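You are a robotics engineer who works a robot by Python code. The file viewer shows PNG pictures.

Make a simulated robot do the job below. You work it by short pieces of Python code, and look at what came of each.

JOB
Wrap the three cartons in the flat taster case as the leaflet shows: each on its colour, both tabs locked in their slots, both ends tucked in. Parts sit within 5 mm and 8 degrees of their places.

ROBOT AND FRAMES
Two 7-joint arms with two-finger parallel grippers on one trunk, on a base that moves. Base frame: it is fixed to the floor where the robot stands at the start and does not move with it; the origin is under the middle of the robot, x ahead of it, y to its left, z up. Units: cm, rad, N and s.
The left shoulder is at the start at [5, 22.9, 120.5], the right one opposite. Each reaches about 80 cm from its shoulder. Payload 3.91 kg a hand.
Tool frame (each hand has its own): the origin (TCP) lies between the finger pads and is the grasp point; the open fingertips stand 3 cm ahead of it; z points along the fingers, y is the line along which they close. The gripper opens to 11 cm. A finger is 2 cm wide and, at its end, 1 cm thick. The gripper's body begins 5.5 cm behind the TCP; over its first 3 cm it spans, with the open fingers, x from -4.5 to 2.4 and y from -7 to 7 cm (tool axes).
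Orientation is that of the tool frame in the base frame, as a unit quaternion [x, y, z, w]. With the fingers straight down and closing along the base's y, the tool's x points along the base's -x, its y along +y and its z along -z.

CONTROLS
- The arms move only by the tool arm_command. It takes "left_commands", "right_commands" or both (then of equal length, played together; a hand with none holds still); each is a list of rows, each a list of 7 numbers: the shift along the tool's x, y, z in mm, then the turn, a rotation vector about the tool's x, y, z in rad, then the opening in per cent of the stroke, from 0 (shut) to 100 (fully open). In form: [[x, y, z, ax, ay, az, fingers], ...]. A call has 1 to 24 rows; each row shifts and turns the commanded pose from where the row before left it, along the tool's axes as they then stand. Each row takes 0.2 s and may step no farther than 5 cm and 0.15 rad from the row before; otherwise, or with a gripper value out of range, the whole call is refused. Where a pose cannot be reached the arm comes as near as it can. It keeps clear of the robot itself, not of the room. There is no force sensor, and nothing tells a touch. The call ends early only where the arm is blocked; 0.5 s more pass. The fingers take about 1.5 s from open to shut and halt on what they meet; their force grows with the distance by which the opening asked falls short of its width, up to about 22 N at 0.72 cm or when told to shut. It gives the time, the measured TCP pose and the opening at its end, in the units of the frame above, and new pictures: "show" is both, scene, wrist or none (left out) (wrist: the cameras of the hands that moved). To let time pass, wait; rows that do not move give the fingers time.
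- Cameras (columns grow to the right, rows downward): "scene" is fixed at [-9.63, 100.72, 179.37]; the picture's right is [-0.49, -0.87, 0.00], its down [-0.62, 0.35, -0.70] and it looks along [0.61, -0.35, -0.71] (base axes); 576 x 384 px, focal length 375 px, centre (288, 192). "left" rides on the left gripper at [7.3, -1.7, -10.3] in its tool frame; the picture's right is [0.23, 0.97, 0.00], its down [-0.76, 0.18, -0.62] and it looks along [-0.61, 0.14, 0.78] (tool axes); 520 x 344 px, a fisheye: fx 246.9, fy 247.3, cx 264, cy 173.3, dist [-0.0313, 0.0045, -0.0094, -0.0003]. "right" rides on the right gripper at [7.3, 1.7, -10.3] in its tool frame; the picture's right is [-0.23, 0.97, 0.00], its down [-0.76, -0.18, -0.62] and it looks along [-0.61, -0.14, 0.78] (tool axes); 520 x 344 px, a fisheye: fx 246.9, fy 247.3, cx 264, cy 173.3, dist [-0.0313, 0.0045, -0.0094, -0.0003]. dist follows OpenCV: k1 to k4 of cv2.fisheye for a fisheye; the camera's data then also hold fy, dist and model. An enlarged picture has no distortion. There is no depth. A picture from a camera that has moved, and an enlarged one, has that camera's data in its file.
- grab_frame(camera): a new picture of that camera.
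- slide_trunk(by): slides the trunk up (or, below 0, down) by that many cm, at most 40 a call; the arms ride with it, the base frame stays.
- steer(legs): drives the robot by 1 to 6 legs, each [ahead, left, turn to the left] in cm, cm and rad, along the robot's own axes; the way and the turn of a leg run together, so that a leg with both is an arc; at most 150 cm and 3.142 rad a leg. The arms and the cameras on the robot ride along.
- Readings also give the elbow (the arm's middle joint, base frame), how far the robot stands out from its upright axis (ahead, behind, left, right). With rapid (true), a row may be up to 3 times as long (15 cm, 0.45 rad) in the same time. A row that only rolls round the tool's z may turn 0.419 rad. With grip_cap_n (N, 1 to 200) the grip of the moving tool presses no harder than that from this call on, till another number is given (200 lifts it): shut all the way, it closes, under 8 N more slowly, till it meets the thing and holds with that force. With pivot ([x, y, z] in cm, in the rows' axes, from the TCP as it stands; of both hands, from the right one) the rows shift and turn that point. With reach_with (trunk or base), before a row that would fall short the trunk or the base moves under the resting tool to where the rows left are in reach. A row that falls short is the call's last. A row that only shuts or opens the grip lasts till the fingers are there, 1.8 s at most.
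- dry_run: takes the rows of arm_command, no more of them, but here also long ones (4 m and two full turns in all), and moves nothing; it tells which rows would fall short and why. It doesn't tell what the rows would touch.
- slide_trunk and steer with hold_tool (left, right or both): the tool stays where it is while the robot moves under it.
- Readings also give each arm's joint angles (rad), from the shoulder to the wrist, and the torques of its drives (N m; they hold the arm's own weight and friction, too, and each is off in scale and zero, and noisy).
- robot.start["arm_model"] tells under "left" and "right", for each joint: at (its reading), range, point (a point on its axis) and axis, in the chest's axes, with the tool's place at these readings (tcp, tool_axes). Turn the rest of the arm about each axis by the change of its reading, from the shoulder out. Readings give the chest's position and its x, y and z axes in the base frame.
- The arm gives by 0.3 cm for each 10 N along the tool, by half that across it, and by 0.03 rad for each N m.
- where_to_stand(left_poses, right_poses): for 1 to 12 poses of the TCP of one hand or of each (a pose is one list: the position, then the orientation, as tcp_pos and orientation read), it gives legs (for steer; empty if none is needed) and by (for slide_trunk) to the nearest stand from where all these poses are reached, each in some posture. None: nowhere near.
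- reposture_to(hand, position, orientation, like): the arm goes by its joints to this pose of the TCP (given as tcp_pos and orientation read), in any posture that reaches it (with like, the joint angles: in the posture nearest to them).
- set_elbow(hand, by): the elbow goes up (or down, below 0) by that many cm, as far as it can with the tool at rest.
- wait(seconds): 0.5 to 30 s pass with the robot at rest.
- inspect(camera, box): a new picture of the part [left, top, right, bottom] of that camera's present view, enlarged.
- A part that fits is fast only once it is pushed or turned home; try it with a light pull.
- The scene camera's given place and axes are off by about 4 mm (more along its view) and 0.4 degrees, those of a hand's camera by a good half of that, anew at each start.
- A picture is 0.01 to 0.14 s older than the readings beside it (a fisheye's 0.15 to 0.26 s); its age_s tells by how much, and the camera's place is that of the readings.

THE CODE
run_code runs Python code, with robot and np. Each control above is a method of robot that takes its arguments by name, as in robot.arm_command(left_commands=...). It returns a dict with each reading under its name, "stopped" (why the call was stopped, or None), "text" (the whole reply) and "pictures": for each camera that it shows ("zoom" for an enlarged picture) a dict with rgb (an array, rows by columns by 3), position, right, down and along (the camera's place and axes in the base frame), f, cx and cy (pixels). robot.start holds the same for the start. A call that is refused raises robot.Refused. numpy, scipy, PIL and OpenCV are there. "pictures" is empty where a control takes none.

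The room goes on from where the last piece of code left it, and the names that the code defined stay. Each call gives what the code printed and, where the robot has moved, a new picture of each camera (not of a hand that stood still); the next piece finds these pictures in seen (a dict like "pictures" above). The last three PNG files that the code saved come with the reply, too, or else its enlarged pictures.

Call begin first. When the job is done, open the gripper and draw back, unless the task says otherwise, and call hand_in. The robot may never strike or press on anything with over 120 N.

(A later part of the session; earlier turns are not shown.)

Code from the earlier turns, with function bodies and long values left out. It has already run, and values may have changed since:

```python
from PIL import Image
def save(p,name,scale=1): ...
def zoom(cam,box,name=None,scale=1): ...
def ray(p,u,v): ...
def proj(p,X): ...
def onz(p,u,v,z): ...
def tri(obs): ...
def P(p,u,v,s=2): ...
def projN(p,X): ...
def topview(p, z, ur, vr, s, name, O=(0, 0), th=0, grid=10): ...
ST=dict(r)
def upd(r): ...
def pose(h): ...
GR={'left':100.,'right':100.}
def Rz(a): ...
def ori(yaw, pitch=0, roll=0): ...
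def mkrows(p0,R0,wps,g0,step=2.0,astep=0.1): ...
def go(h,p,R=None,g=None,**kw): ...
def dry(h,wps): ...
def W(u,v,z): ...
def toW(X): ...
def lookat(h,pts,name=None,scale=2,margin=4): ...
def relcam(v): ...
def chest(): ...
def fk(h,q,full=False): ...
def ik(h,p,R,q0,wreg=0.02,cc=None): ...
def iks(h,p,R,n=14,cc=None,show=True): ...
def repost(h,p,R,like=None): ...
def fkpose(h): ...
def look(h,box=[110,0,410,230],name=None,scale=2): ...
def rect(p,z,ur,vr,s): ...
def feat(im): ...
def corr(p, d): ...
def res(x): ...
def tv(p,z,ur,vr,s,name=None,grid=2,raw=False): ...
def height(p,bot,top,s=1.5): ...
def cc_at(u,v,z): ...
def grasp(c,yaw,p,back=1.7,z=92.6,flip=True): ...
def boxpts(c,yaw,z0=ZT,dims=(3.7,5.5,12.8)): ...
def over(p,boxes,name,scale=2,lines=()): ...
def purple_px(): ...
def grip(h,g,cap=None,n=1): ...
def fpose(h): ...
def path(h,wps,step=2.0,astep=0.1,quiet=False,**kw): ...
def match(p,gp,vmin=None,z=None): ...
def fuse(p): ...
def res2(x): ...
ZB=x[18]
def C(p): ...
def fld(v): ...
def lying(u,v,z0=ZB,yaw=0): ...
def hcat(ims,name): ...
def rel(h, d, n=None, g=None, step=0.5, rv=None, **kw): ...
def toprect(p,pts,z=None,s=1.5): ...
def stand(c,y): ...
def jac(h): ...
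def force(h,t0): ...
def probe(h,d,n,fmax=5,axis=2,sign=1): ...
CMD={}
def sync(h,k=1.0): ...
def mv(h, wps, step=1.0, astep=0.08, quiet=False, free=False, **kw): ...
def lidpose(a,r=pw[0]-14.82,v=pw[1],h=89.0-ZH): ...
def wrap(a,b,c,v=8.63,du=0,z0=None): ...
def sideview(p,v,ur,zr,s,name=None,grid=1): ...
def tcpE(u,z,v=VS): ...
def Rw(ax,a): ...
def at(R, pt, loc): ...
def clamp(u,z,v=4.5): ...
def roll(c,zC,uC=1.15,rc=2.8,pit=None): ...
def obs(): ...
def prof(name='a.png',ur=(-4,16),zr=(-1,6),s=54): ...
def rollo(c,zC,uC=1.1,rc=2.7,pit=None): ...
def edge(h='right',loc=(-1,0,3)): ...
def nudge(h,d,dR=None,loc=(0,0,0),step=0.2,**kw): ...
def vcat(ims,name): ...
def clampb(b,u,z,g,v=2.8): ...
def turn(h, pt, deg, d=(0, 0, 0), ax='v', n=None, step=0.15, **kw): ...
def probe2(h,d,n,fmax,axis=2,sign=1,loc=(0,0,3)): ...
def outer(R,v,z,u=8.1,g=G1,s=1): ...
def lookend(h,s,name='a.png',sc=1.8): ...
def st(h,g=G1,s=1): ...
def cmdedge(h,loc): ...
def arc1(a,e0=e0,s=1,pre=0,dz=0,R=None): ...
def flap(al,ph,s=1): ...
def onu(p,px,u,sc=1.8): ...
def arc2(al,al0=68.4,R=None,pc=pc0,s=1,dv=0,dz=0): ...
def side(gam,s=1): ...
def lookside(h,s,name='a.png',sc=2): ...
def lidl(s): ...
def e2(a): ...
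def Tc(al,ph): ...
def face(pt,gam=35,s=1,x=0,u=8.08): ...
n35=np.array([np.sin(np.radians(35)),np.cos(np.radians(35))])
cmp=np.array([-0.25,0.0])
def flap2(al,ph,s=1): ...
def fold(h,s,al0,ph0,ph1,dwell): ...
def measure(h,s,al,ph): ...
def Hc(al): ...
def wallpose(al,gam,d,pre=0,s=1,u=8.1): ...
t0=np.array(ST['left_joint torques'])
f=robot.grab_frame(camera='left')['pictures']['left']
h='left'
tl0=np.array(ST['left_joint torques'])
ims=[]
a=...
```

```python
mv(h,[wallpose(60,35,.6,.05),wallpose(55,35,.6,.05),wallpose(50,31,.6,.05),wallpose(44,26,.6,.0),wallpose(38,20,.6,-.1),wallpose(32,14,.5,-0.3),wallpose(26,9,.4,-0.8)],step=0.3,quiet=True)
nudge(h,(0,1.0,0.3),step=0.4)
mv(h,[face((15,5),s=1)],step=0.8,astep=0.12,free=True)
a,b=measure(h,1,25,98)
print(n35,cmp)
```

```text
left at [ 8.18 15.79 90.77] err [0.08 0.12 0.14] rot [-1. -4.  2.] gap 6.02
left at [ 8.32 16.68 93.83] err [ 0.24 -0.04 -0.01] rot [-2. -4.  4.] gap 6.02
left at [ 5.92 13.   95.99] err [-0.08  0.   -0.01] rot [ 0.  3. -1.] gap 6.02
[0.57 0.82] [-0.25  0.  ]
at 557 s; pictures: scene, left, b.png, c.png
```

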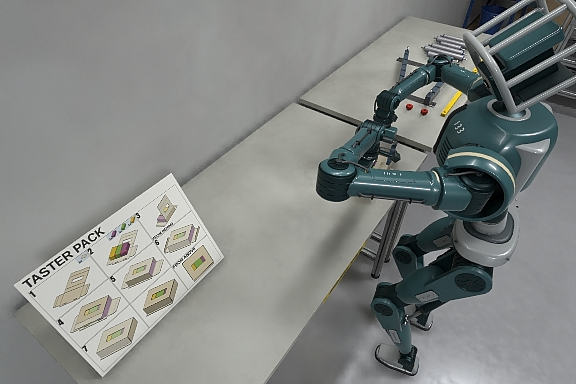

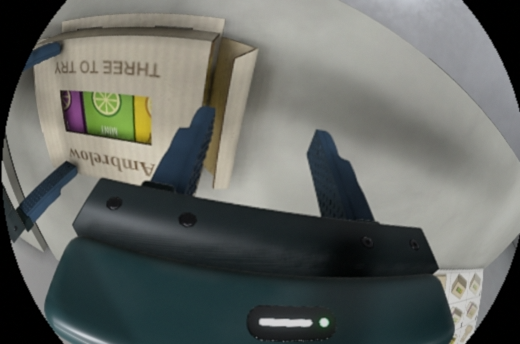

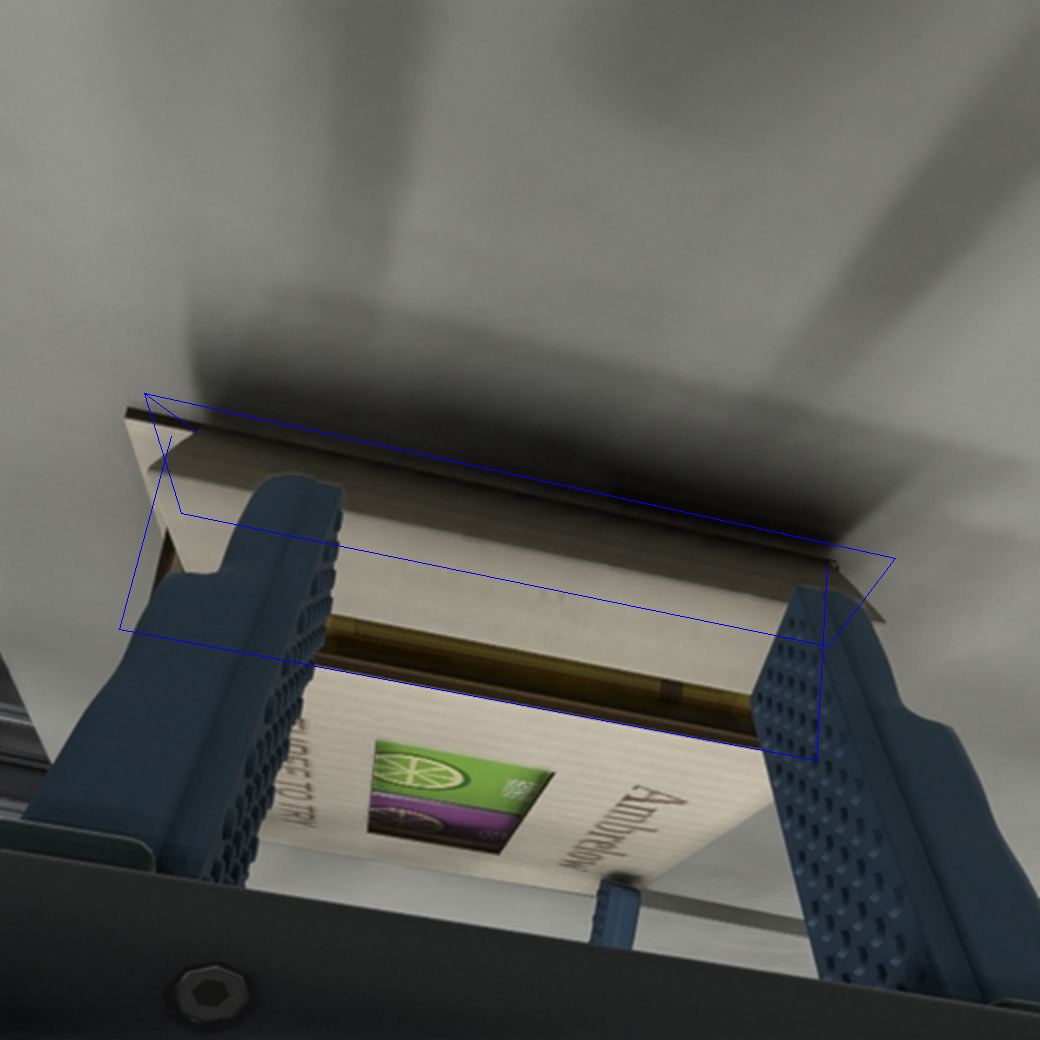

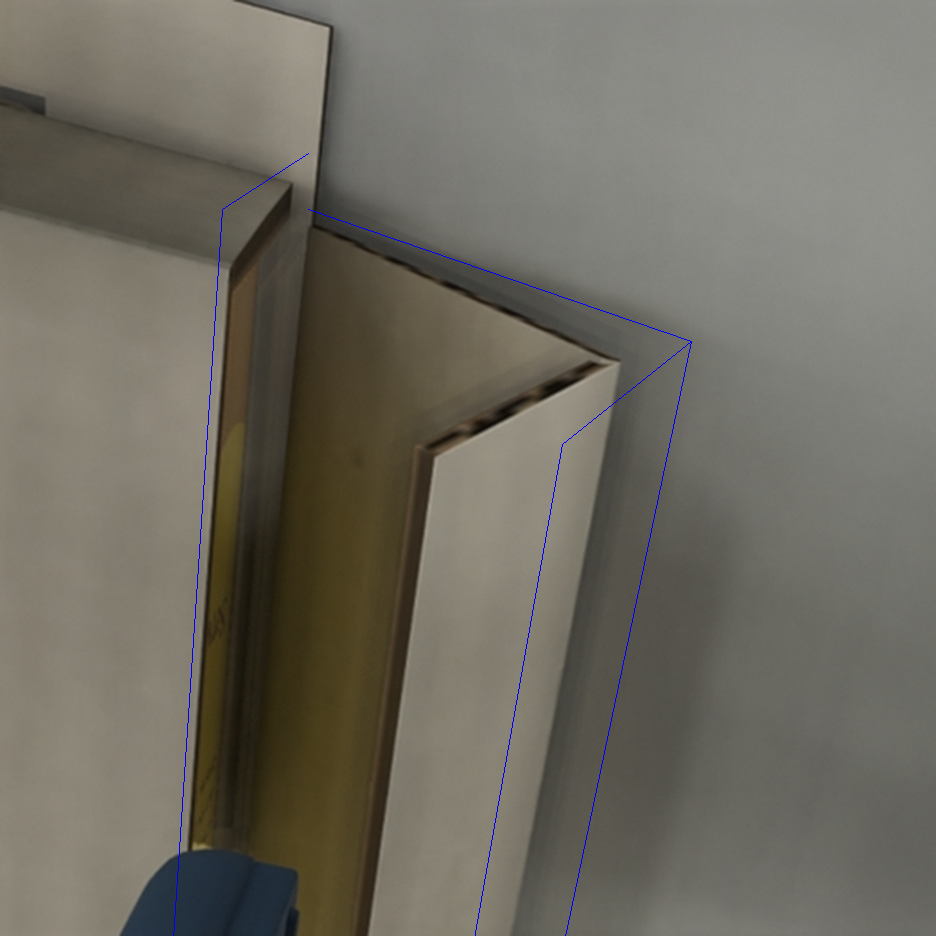

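```python
over(a,[],'b.png',2,[flap2(39,98,1),lidl(1)]);over(b,[],'c.png',1.8,[flap2(39,98,1),lidl(1)])
for al,ph in((39,98),(30,100),(20,102),(10,106),(0,110),(0,120),(0,130),(0,135)): print(al,ph,Tc(al,ph).round(2),Hc(al).round(2))
```

```text
39 98 [10.6   3.67] [11.98  2.35]
30 100 [11.13  3.28] [12.34  1.8 ]
20 102 [11.65  2.77] [12.63  1.13]
10 106 [12.    2.16] [12.8   0.42]
0 110 [12.24  1.52] [12.84 -0.31]
0 120 [11.95  1.4 ] [12.84 -0.31]
0 130 [11.68  1.24] [12.84 -0.31]
0 135 [11.56  1.15] [12.84 -0.31]
at 557 s; pictures: b.png, c.png
```

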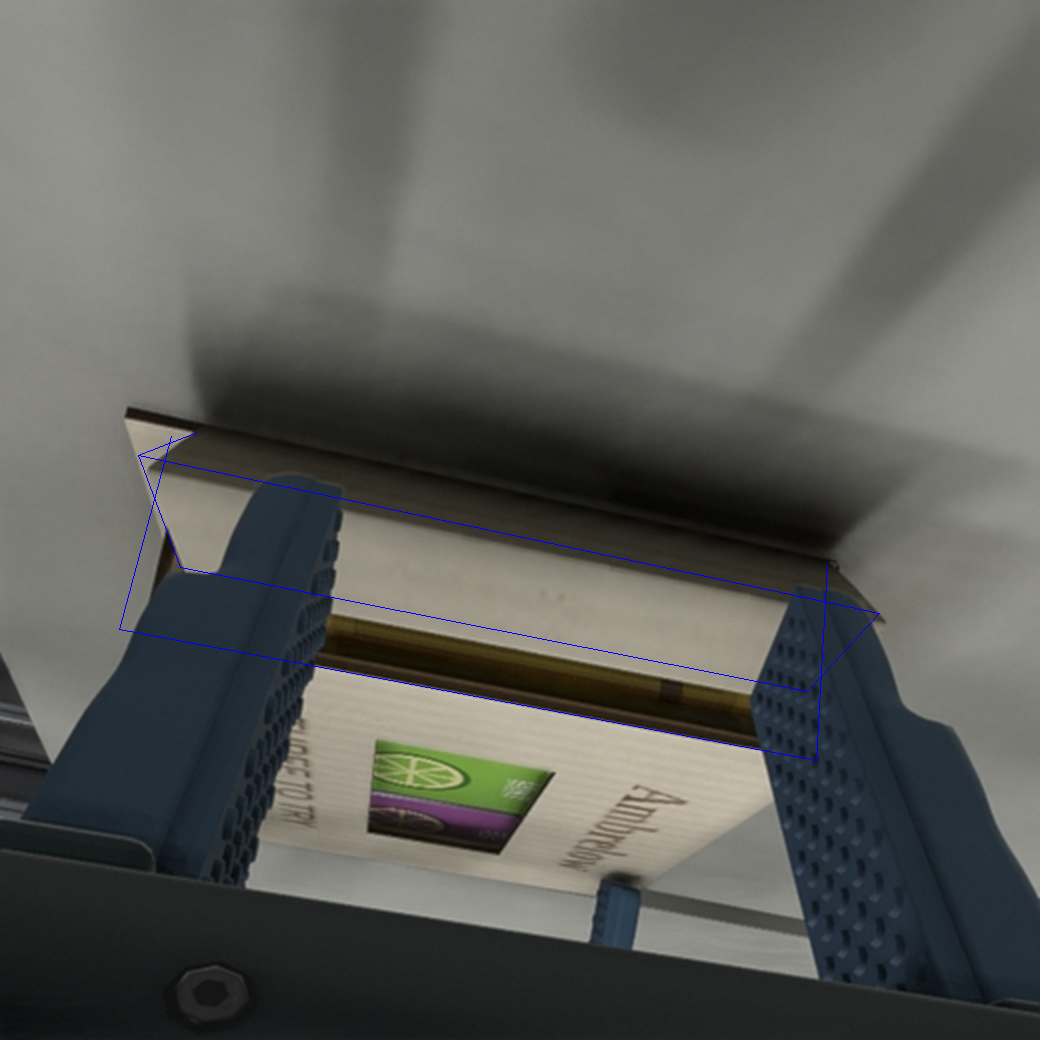

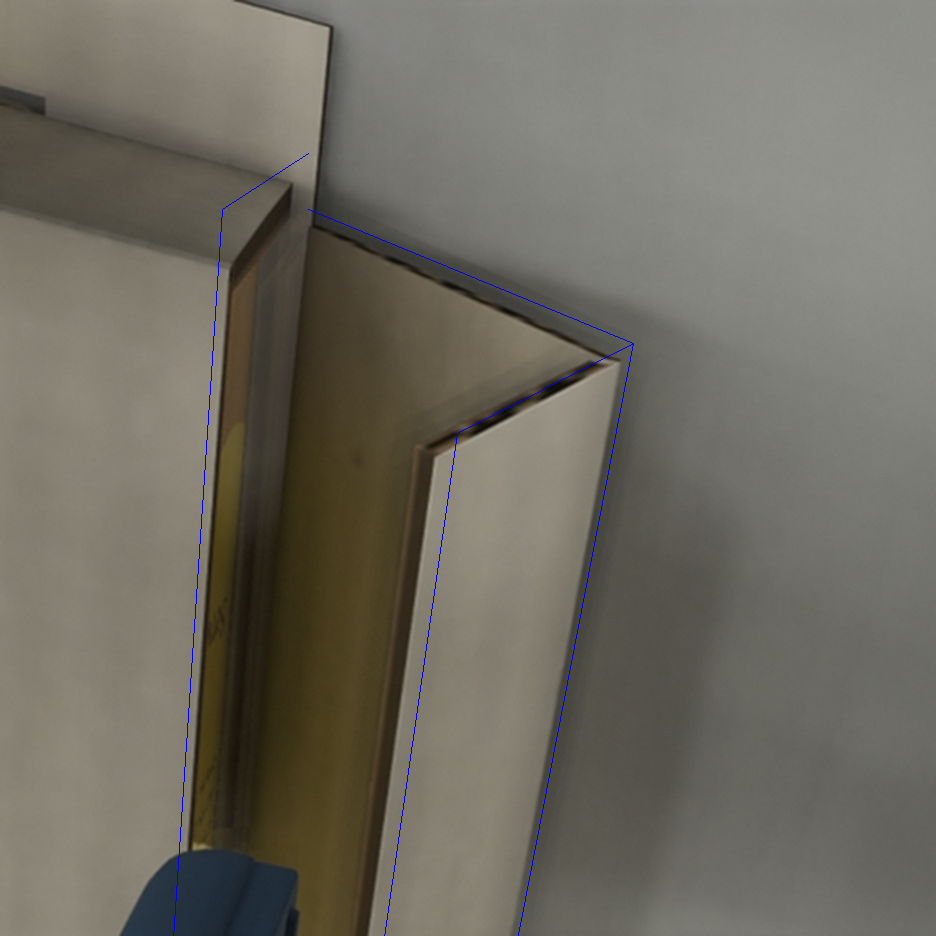

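```python
def fold2(h,s,al0,ph0,ph1,dwell):
    mv(h,[(W(8.08,s*19,96),side(15,s)),face((14,6),s=s),face(Tc(al0,ph0)+0.7*n35,s=s)],step=1.2,astep=0.14,free=True)
    t0=np.array(ST[h+'_joint torques'])
    path=[face(Tc(al0*(1-k),ph0+16*k)+k*cmp,s=s) for k in np.linspace(0,1,6)]
    mv(h,path+[face(Tc(0,ph)+cmp,s=s) for ph in np.linspace(ph0+18,ph1,4)],step=0.15,quiet=True)
    def phi():
        e=edge(h,(0,0,3));e=np.array([s*e[1],e[2]]);phs=np.arange(90,160,.5)
        return phs[np.argmin([abs((Tc(0,p)-e)@n35) for p in phs])]
    print(force(h,t0),edge(h,(0,0,3)),Tc(0,ph1),phi())
    for i in range(int(dwell/2)):
        upd(robot.wait(seconds=2));print(force(h,t0),edge(h,(0,0,3)),phi())
    return t0
t0=fold2('left',1,41,98,130,2)
a=lookside('left',1,None);over(a,[],'b.png',2,[flap2(0,128,1),lidl(1)])
```

```text
left at [ 8.34 12.62 93.31] err [0.26 0.03 0.16] rot [ 0. -2. -5.] gap 6.02
[0.58 6.45 5.92] [ 7.96 11.62  1.4 ] [11.68  1.24] 127.0
[0.8  4.64 4.35] [ 7.99 11.62  1.37] 127.5
at 569 s; pictures: scene, left, b.png
```

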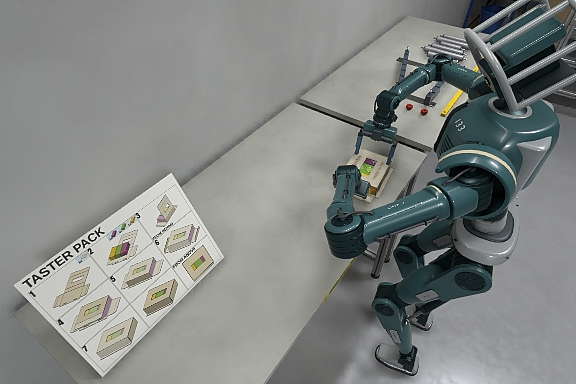

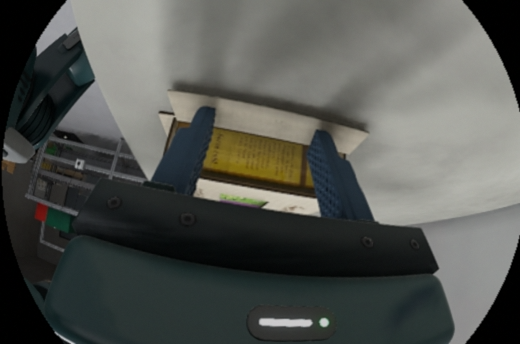

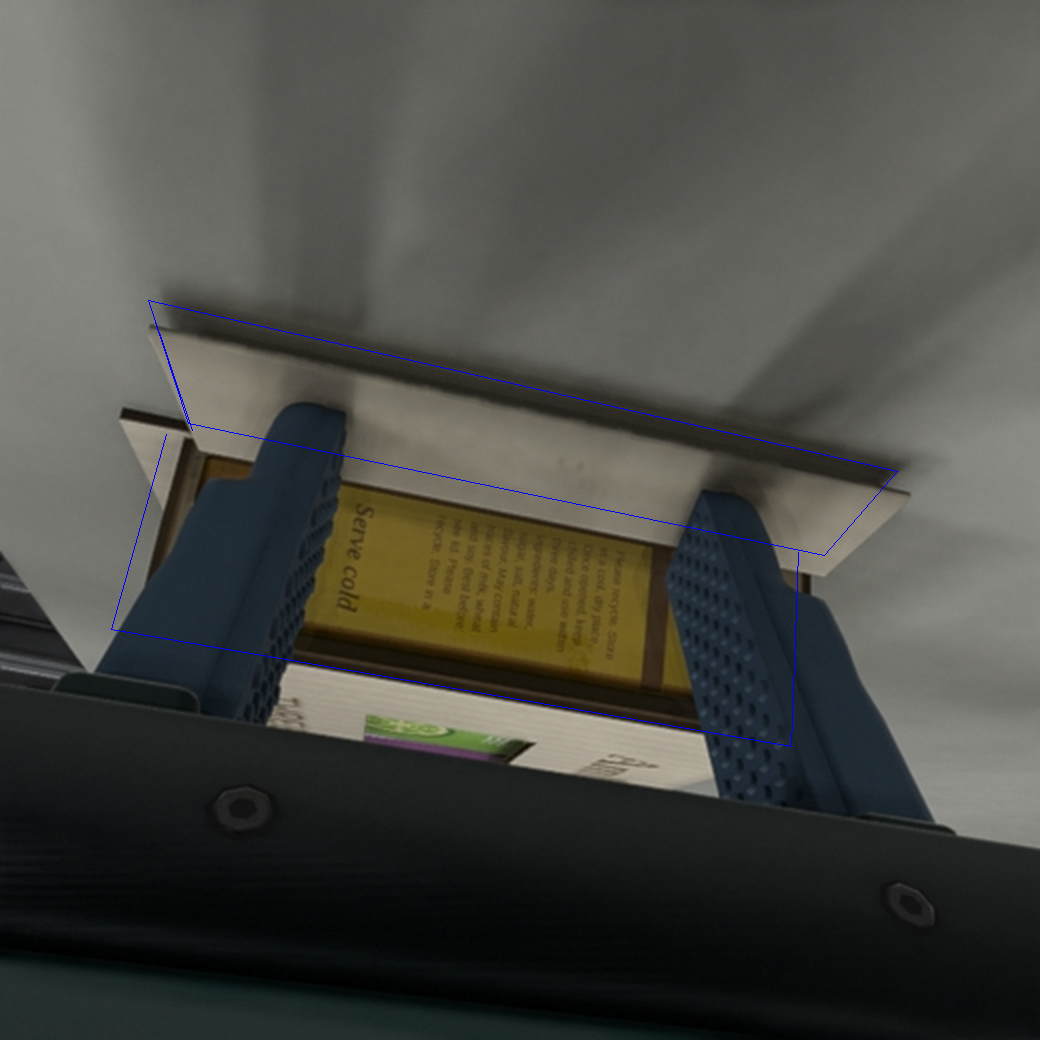

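```python
upd(robot.wait(seconds=4));print(force(h,t0),edge(h,(0,0,3)))
def unfold(h,s,ph1):
    mv(h,[face(Tc(0,ph1)+1.5*n35,s=s),face(Tc(0,ph1)+1.5*n35+[0,2.2],s=s)],step=0.3,quiet=True)
    mv(h,[face((15,5),s=s)],step=0.8,free=True)
unfold('left',1,130)
a,b=measure(h,1,25,104)
```

```text
[1.38 3.44 3.29] [ 7.96 11.62  1.33]
left at [ 8.03 16.72 94.07] err [-0.05 -0.    0.23] rot [-1. -6.  3.] gap 6.05
left at [ 5.93 12.96 96.06] err [-0.07 -0.04  0.06] rot [1. 7. 4.] gap 6.05
at 583 s; pictures: scene, left, b.png, c.png
```

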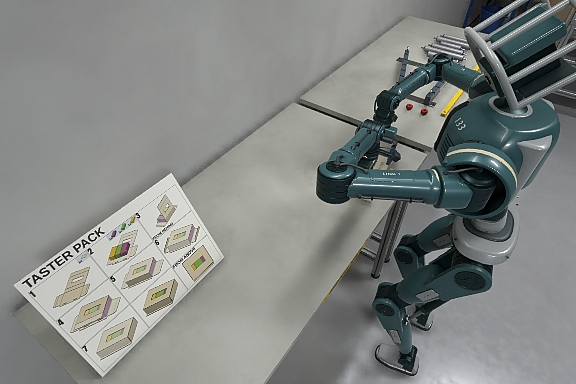

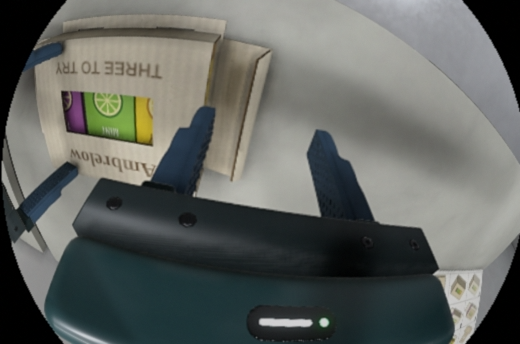

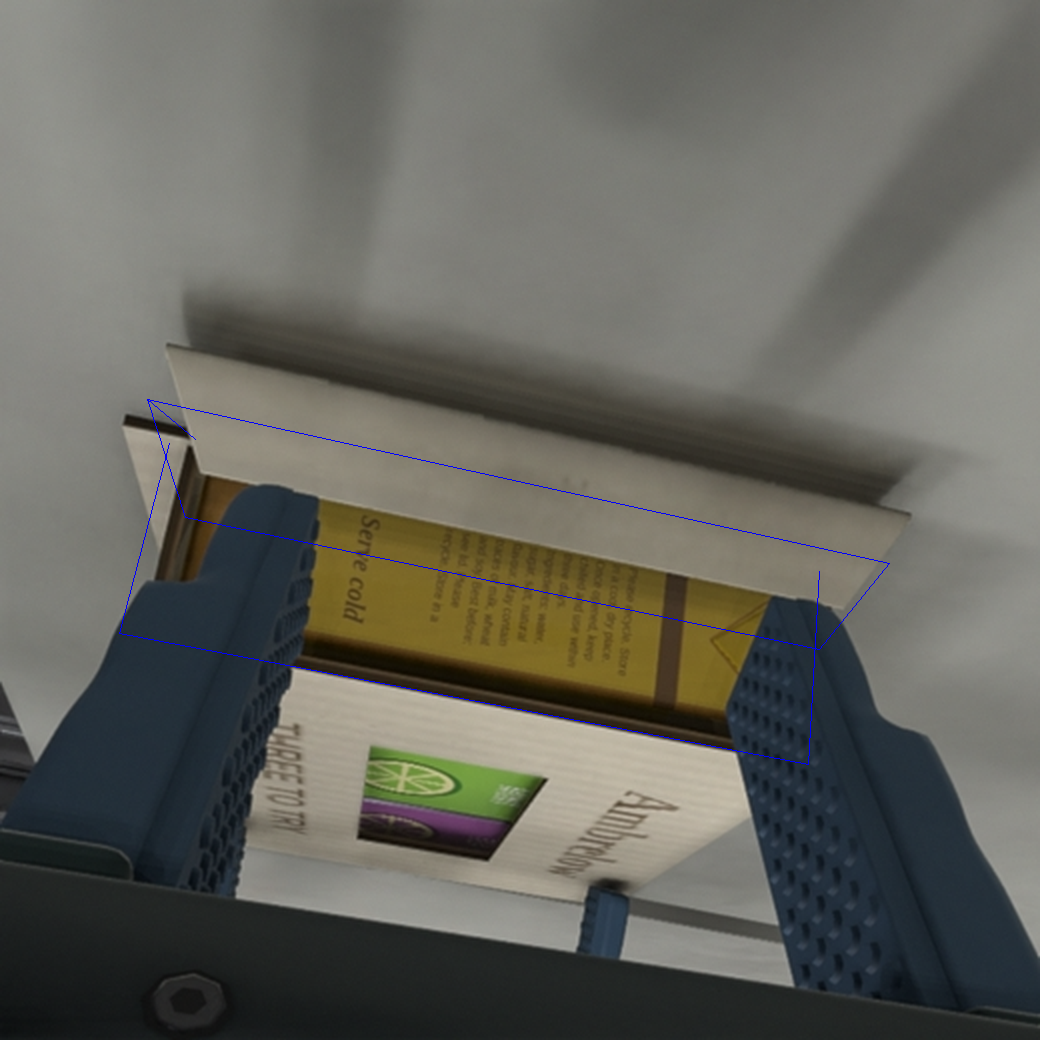

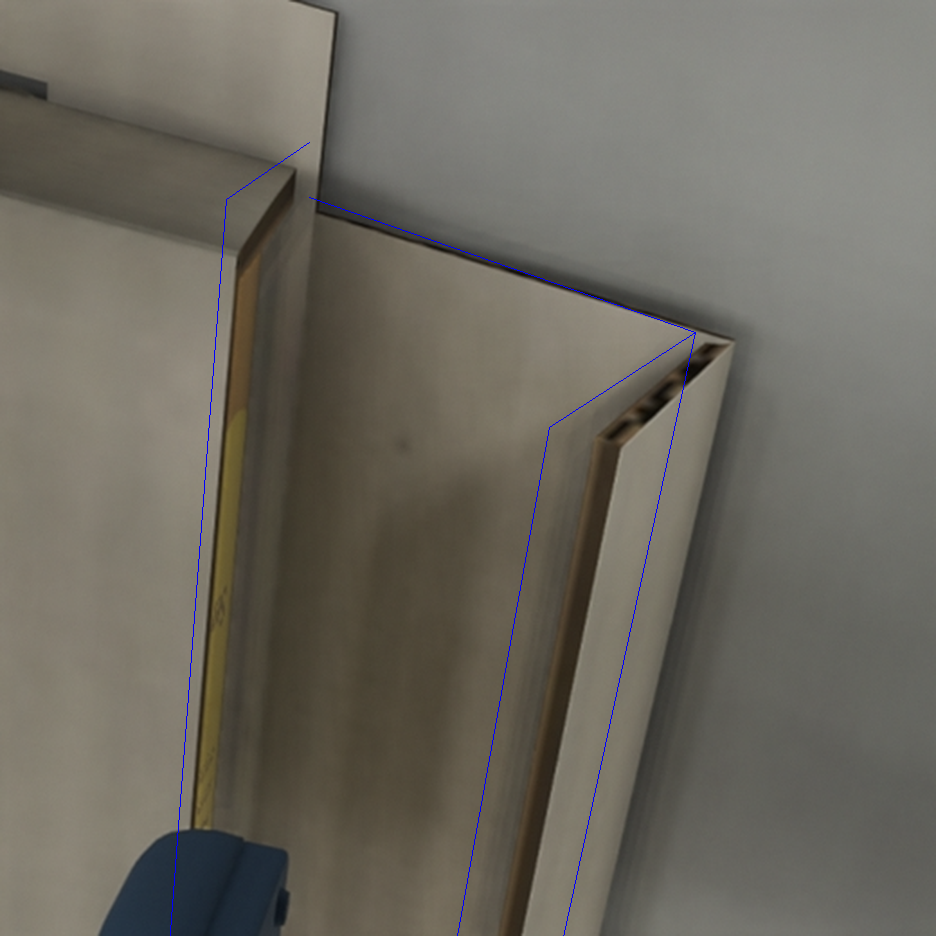

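```python
over(a,[],'b.png',2,[flap2(11,107,1),lidl(1)]);over(b,[],'c.png',1.8,[flap2(11,107,1),lidl(1)])
```

```text
at 583 s; pictures: b.png, c.png
```

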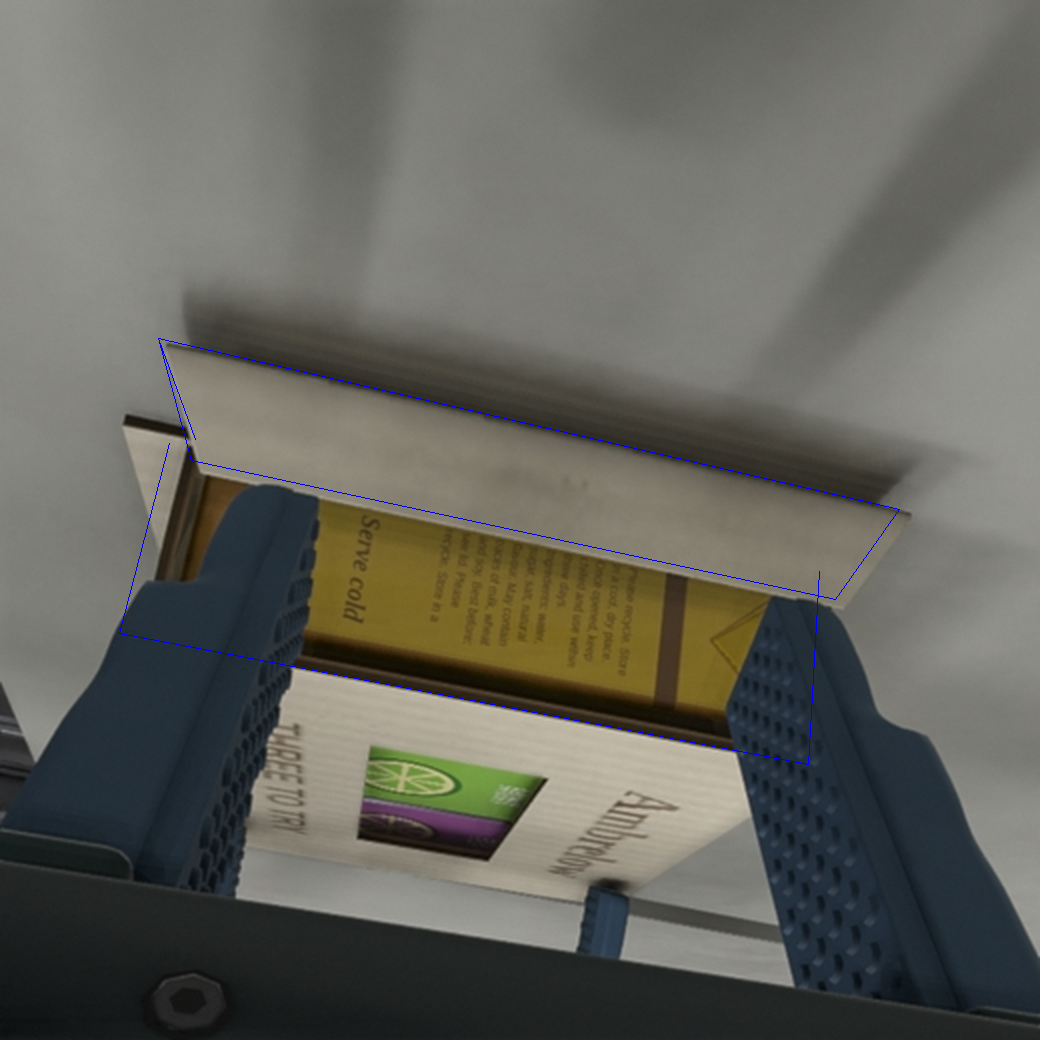

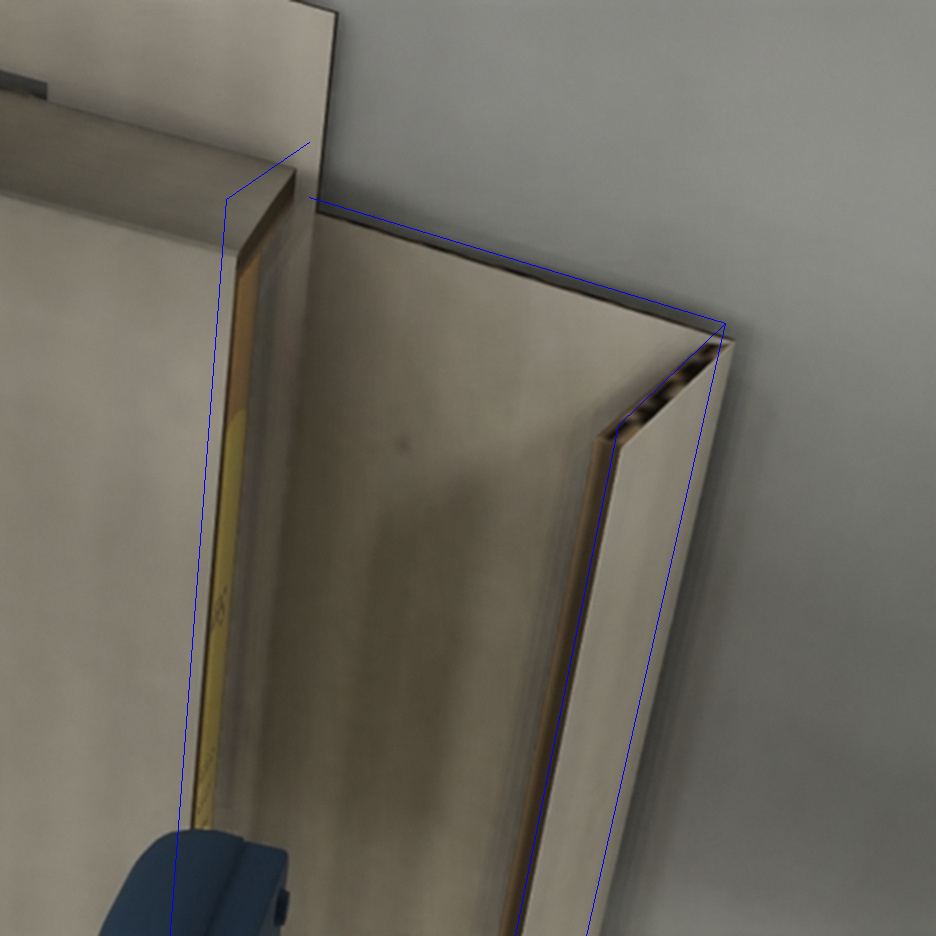

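```python
s=1
mv(h,[(W(8.08,s*19,96),side(15,s)),face((14.2,2.5),3,s,x=-1),face((13.6,-0.1),3,s,x=-1)],step=1.2,astep=0.14,free=True)
tl0=np.array(ST['left_joint torques'])
seq=[(6,3,0.3,0.35),(10,3,.3,.35),(15,4,.3,.33),(20,6,.35,.3),(26,9,.4,.25),(32,14,.5,.15),(38,20,.6,.1)]
mv(h,[wallpose(*q,s) for q in seq],step=0.2,astep=0.04)
print(force(h,tl0));upd(robot.wait(seconds=0.5))
a=lookside('left',1,None);over(a,[],'b.png',2,[flap2(38,107,1),lidl(1)])
```

```text
left at [ 7.94 14.6  89.25] err [-0.14 -0.15  0.03] rot [-2.  0. -2.] gap 6.05
left at [ 8.25 13.84 90.63] err [0.15 0.16 0.04] rot [ 2. -3.  1.] gap 6.05
[ 1.1   2.19 -0.76]
at 592 s; pictures: scene, left, b.png
```

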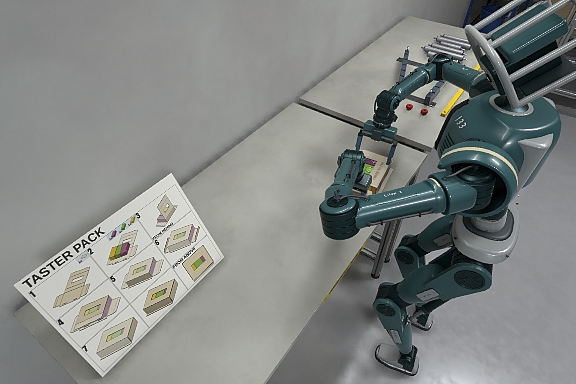

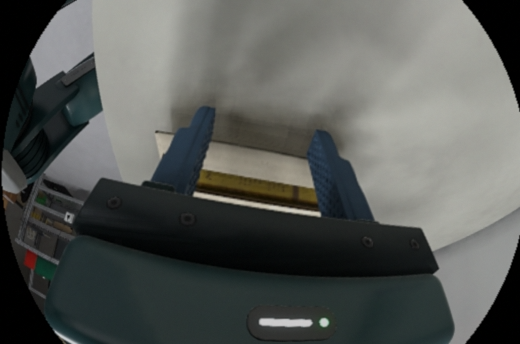

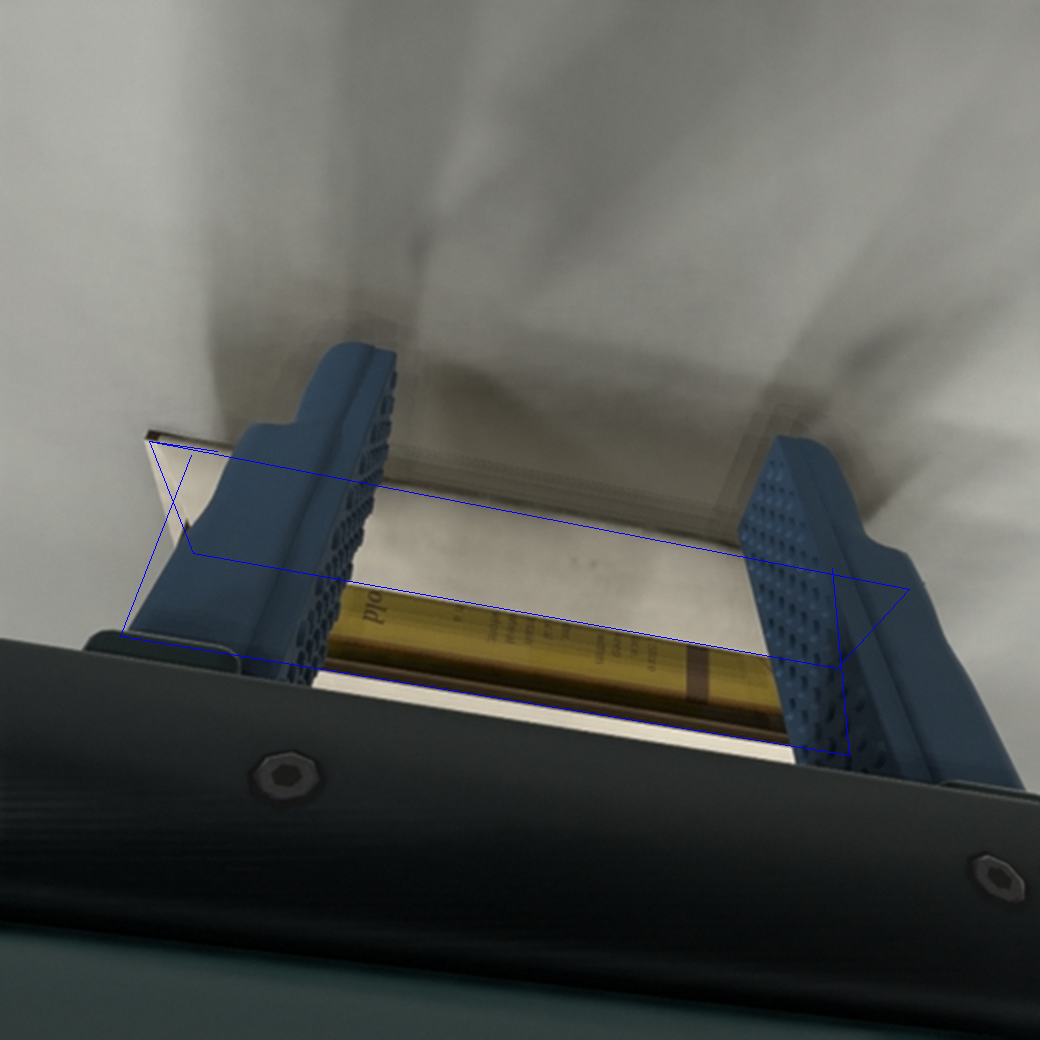

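```python
seq=[(44,26,.6,.08),(50,31,.6,.05),(55,35,.6,.05)]
mv(h,[wallpose(*q,s) for q in seq],step=0.2,astep=0.04)
def steps(h,s,als,t0,gam=35,d=.6,pre=.05,name='a.png'):
    ims=[]
    for al in als:
        mv(h,[wallpose(al,gam,d,pre,s)],step=0.15,quiet=True)
        upd(robot.wait(seconds=0.5))
        print(al,edge(h,(-1,0,3)),force(h,t0),'err',toW(fpose(h)[0])-toW(CMD[h][0]))
        a=lookside(h,s,None);ims.append(a['rgb'])
    Image.fromarray(np.vstack([im[int(im.shape[0]*.35):int(im.shape[0]*.85)] for im in ims])).resize((1040,520*len(ims))).save(name)
tl0=np.array(ST['left_joint torques'])
steps(h,s,(60,64,68),tl0)
```

```text
left at [ 8.25 13.49 90.97] err [0.15 0.19 0.03] rot [ 6.  3. -0.] gap 6.05
60 [ 8.08 10.57  2.8 ] [ 2.46 -1.09 -0.22] err [-0.02  0.08 -0.  ]
64 [ 8.18 10.44  2.86] [ 2.68 -2.08 -0.72] err [ 0.08  0.16 -0.07]
68 [ 8.2  10.27  2.93] [ 2.67 -1.49 -0.15] err [ 0.1   0.21 -0.1 ]
at 598 s; pictures: scene, left, a.png
```

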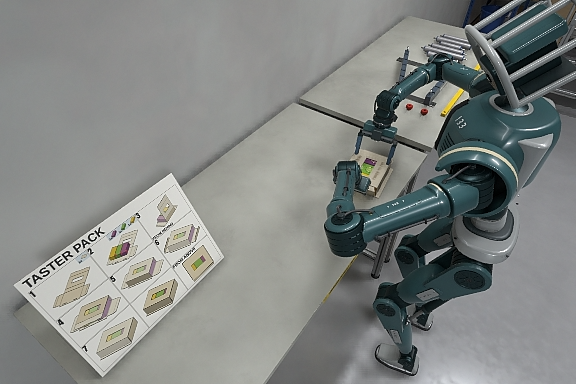

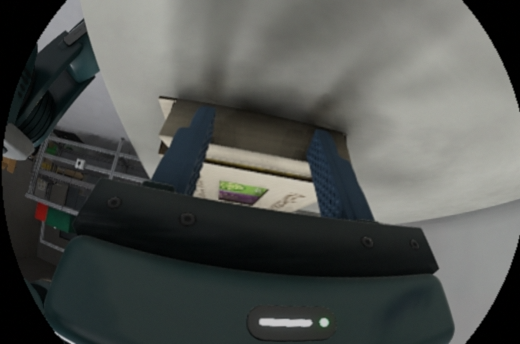

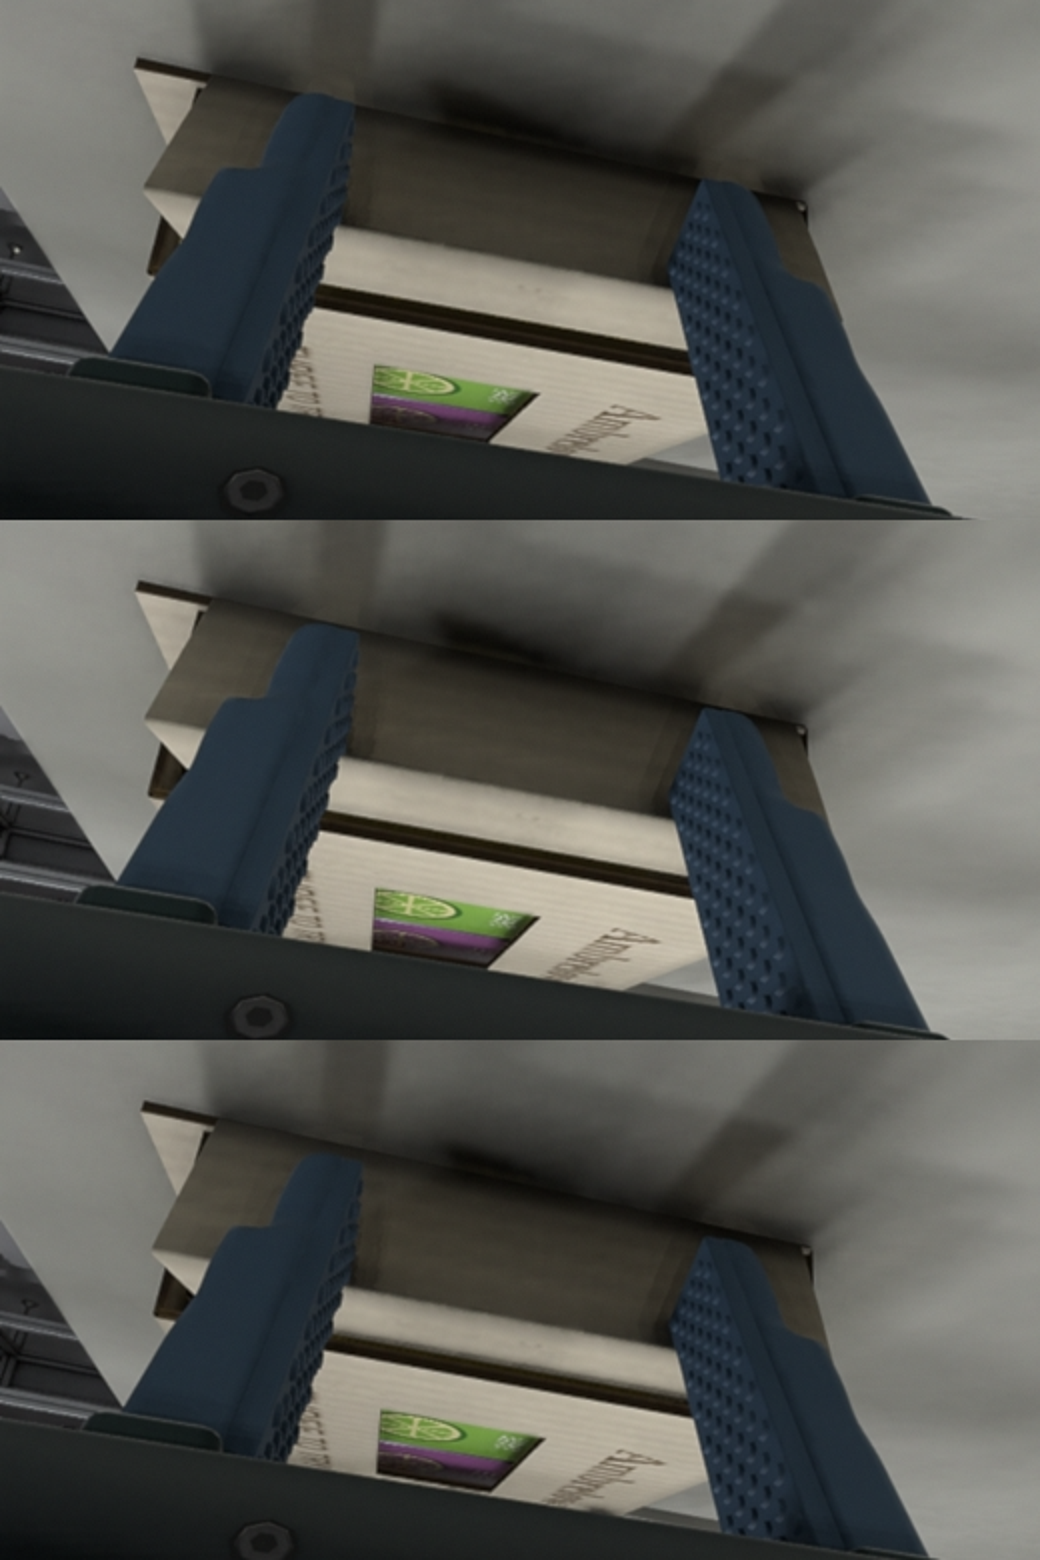

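```python
steps(h,s,(72,75,78),tl0)
```

```text
72 [8.26 9.92 2.97] [ 2.41 -0.26  1.44] err [ 0.16  0.1  -0.15]
75 [8.13 9.71 3.04] [1.52 1.08 0.68] err [ 0.03  0.06 -0.14]
78 [8.18 9.62 3.07] [1.34 3.38 0.51] err [ 0.09  0.14 -0.15]
at 602 s; pictures: scene, left, a.png
```

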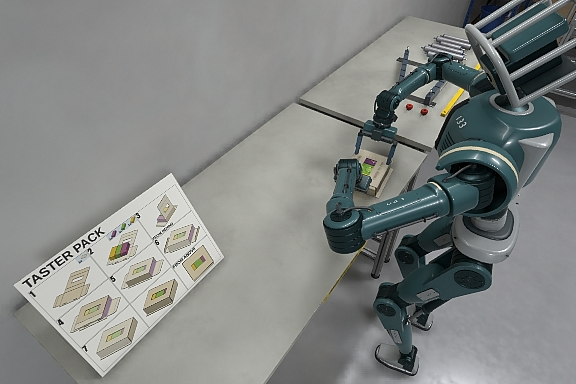

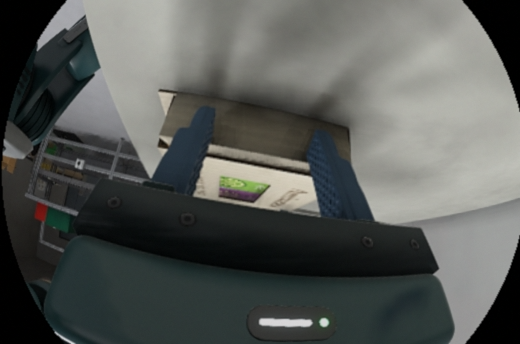

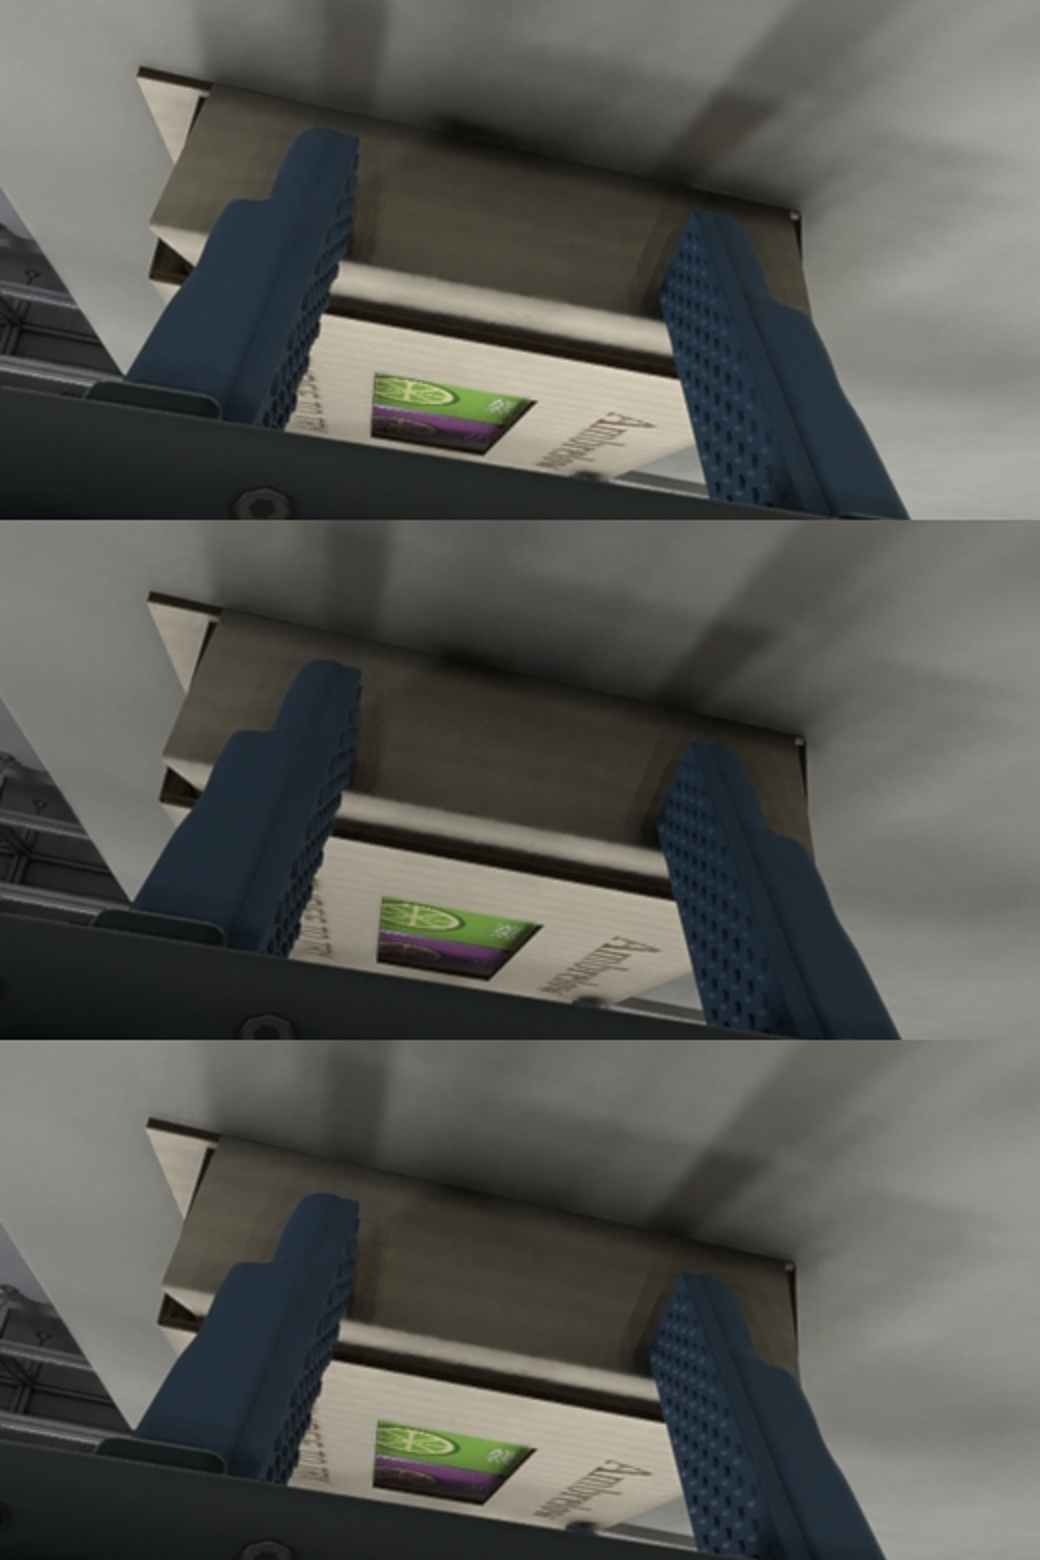

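```python
steps(h,s,(80,82,84),tl0)
c=lookat('scene',[W(-2,-10,ZB),W(-2,10,ZB),W(17,10,ZB+5),W(17,-10,ZB+5)],'c.png',2)
```

```text
80 [8.11 9.53 3.15] [1.14 3.52 1.89] err [ 0.01  0.17 -0.11]
82 [8.09 9.29 3.15] [1.25 3.71 1.63] err [-0.01  0.06 -0.13]
84 [8.1  9.3  3.15] [1.66 3.37 1.42] err [ 0.01  0.19 -0.15]
at 604 s; pictures: scene, a.png, c.png
```

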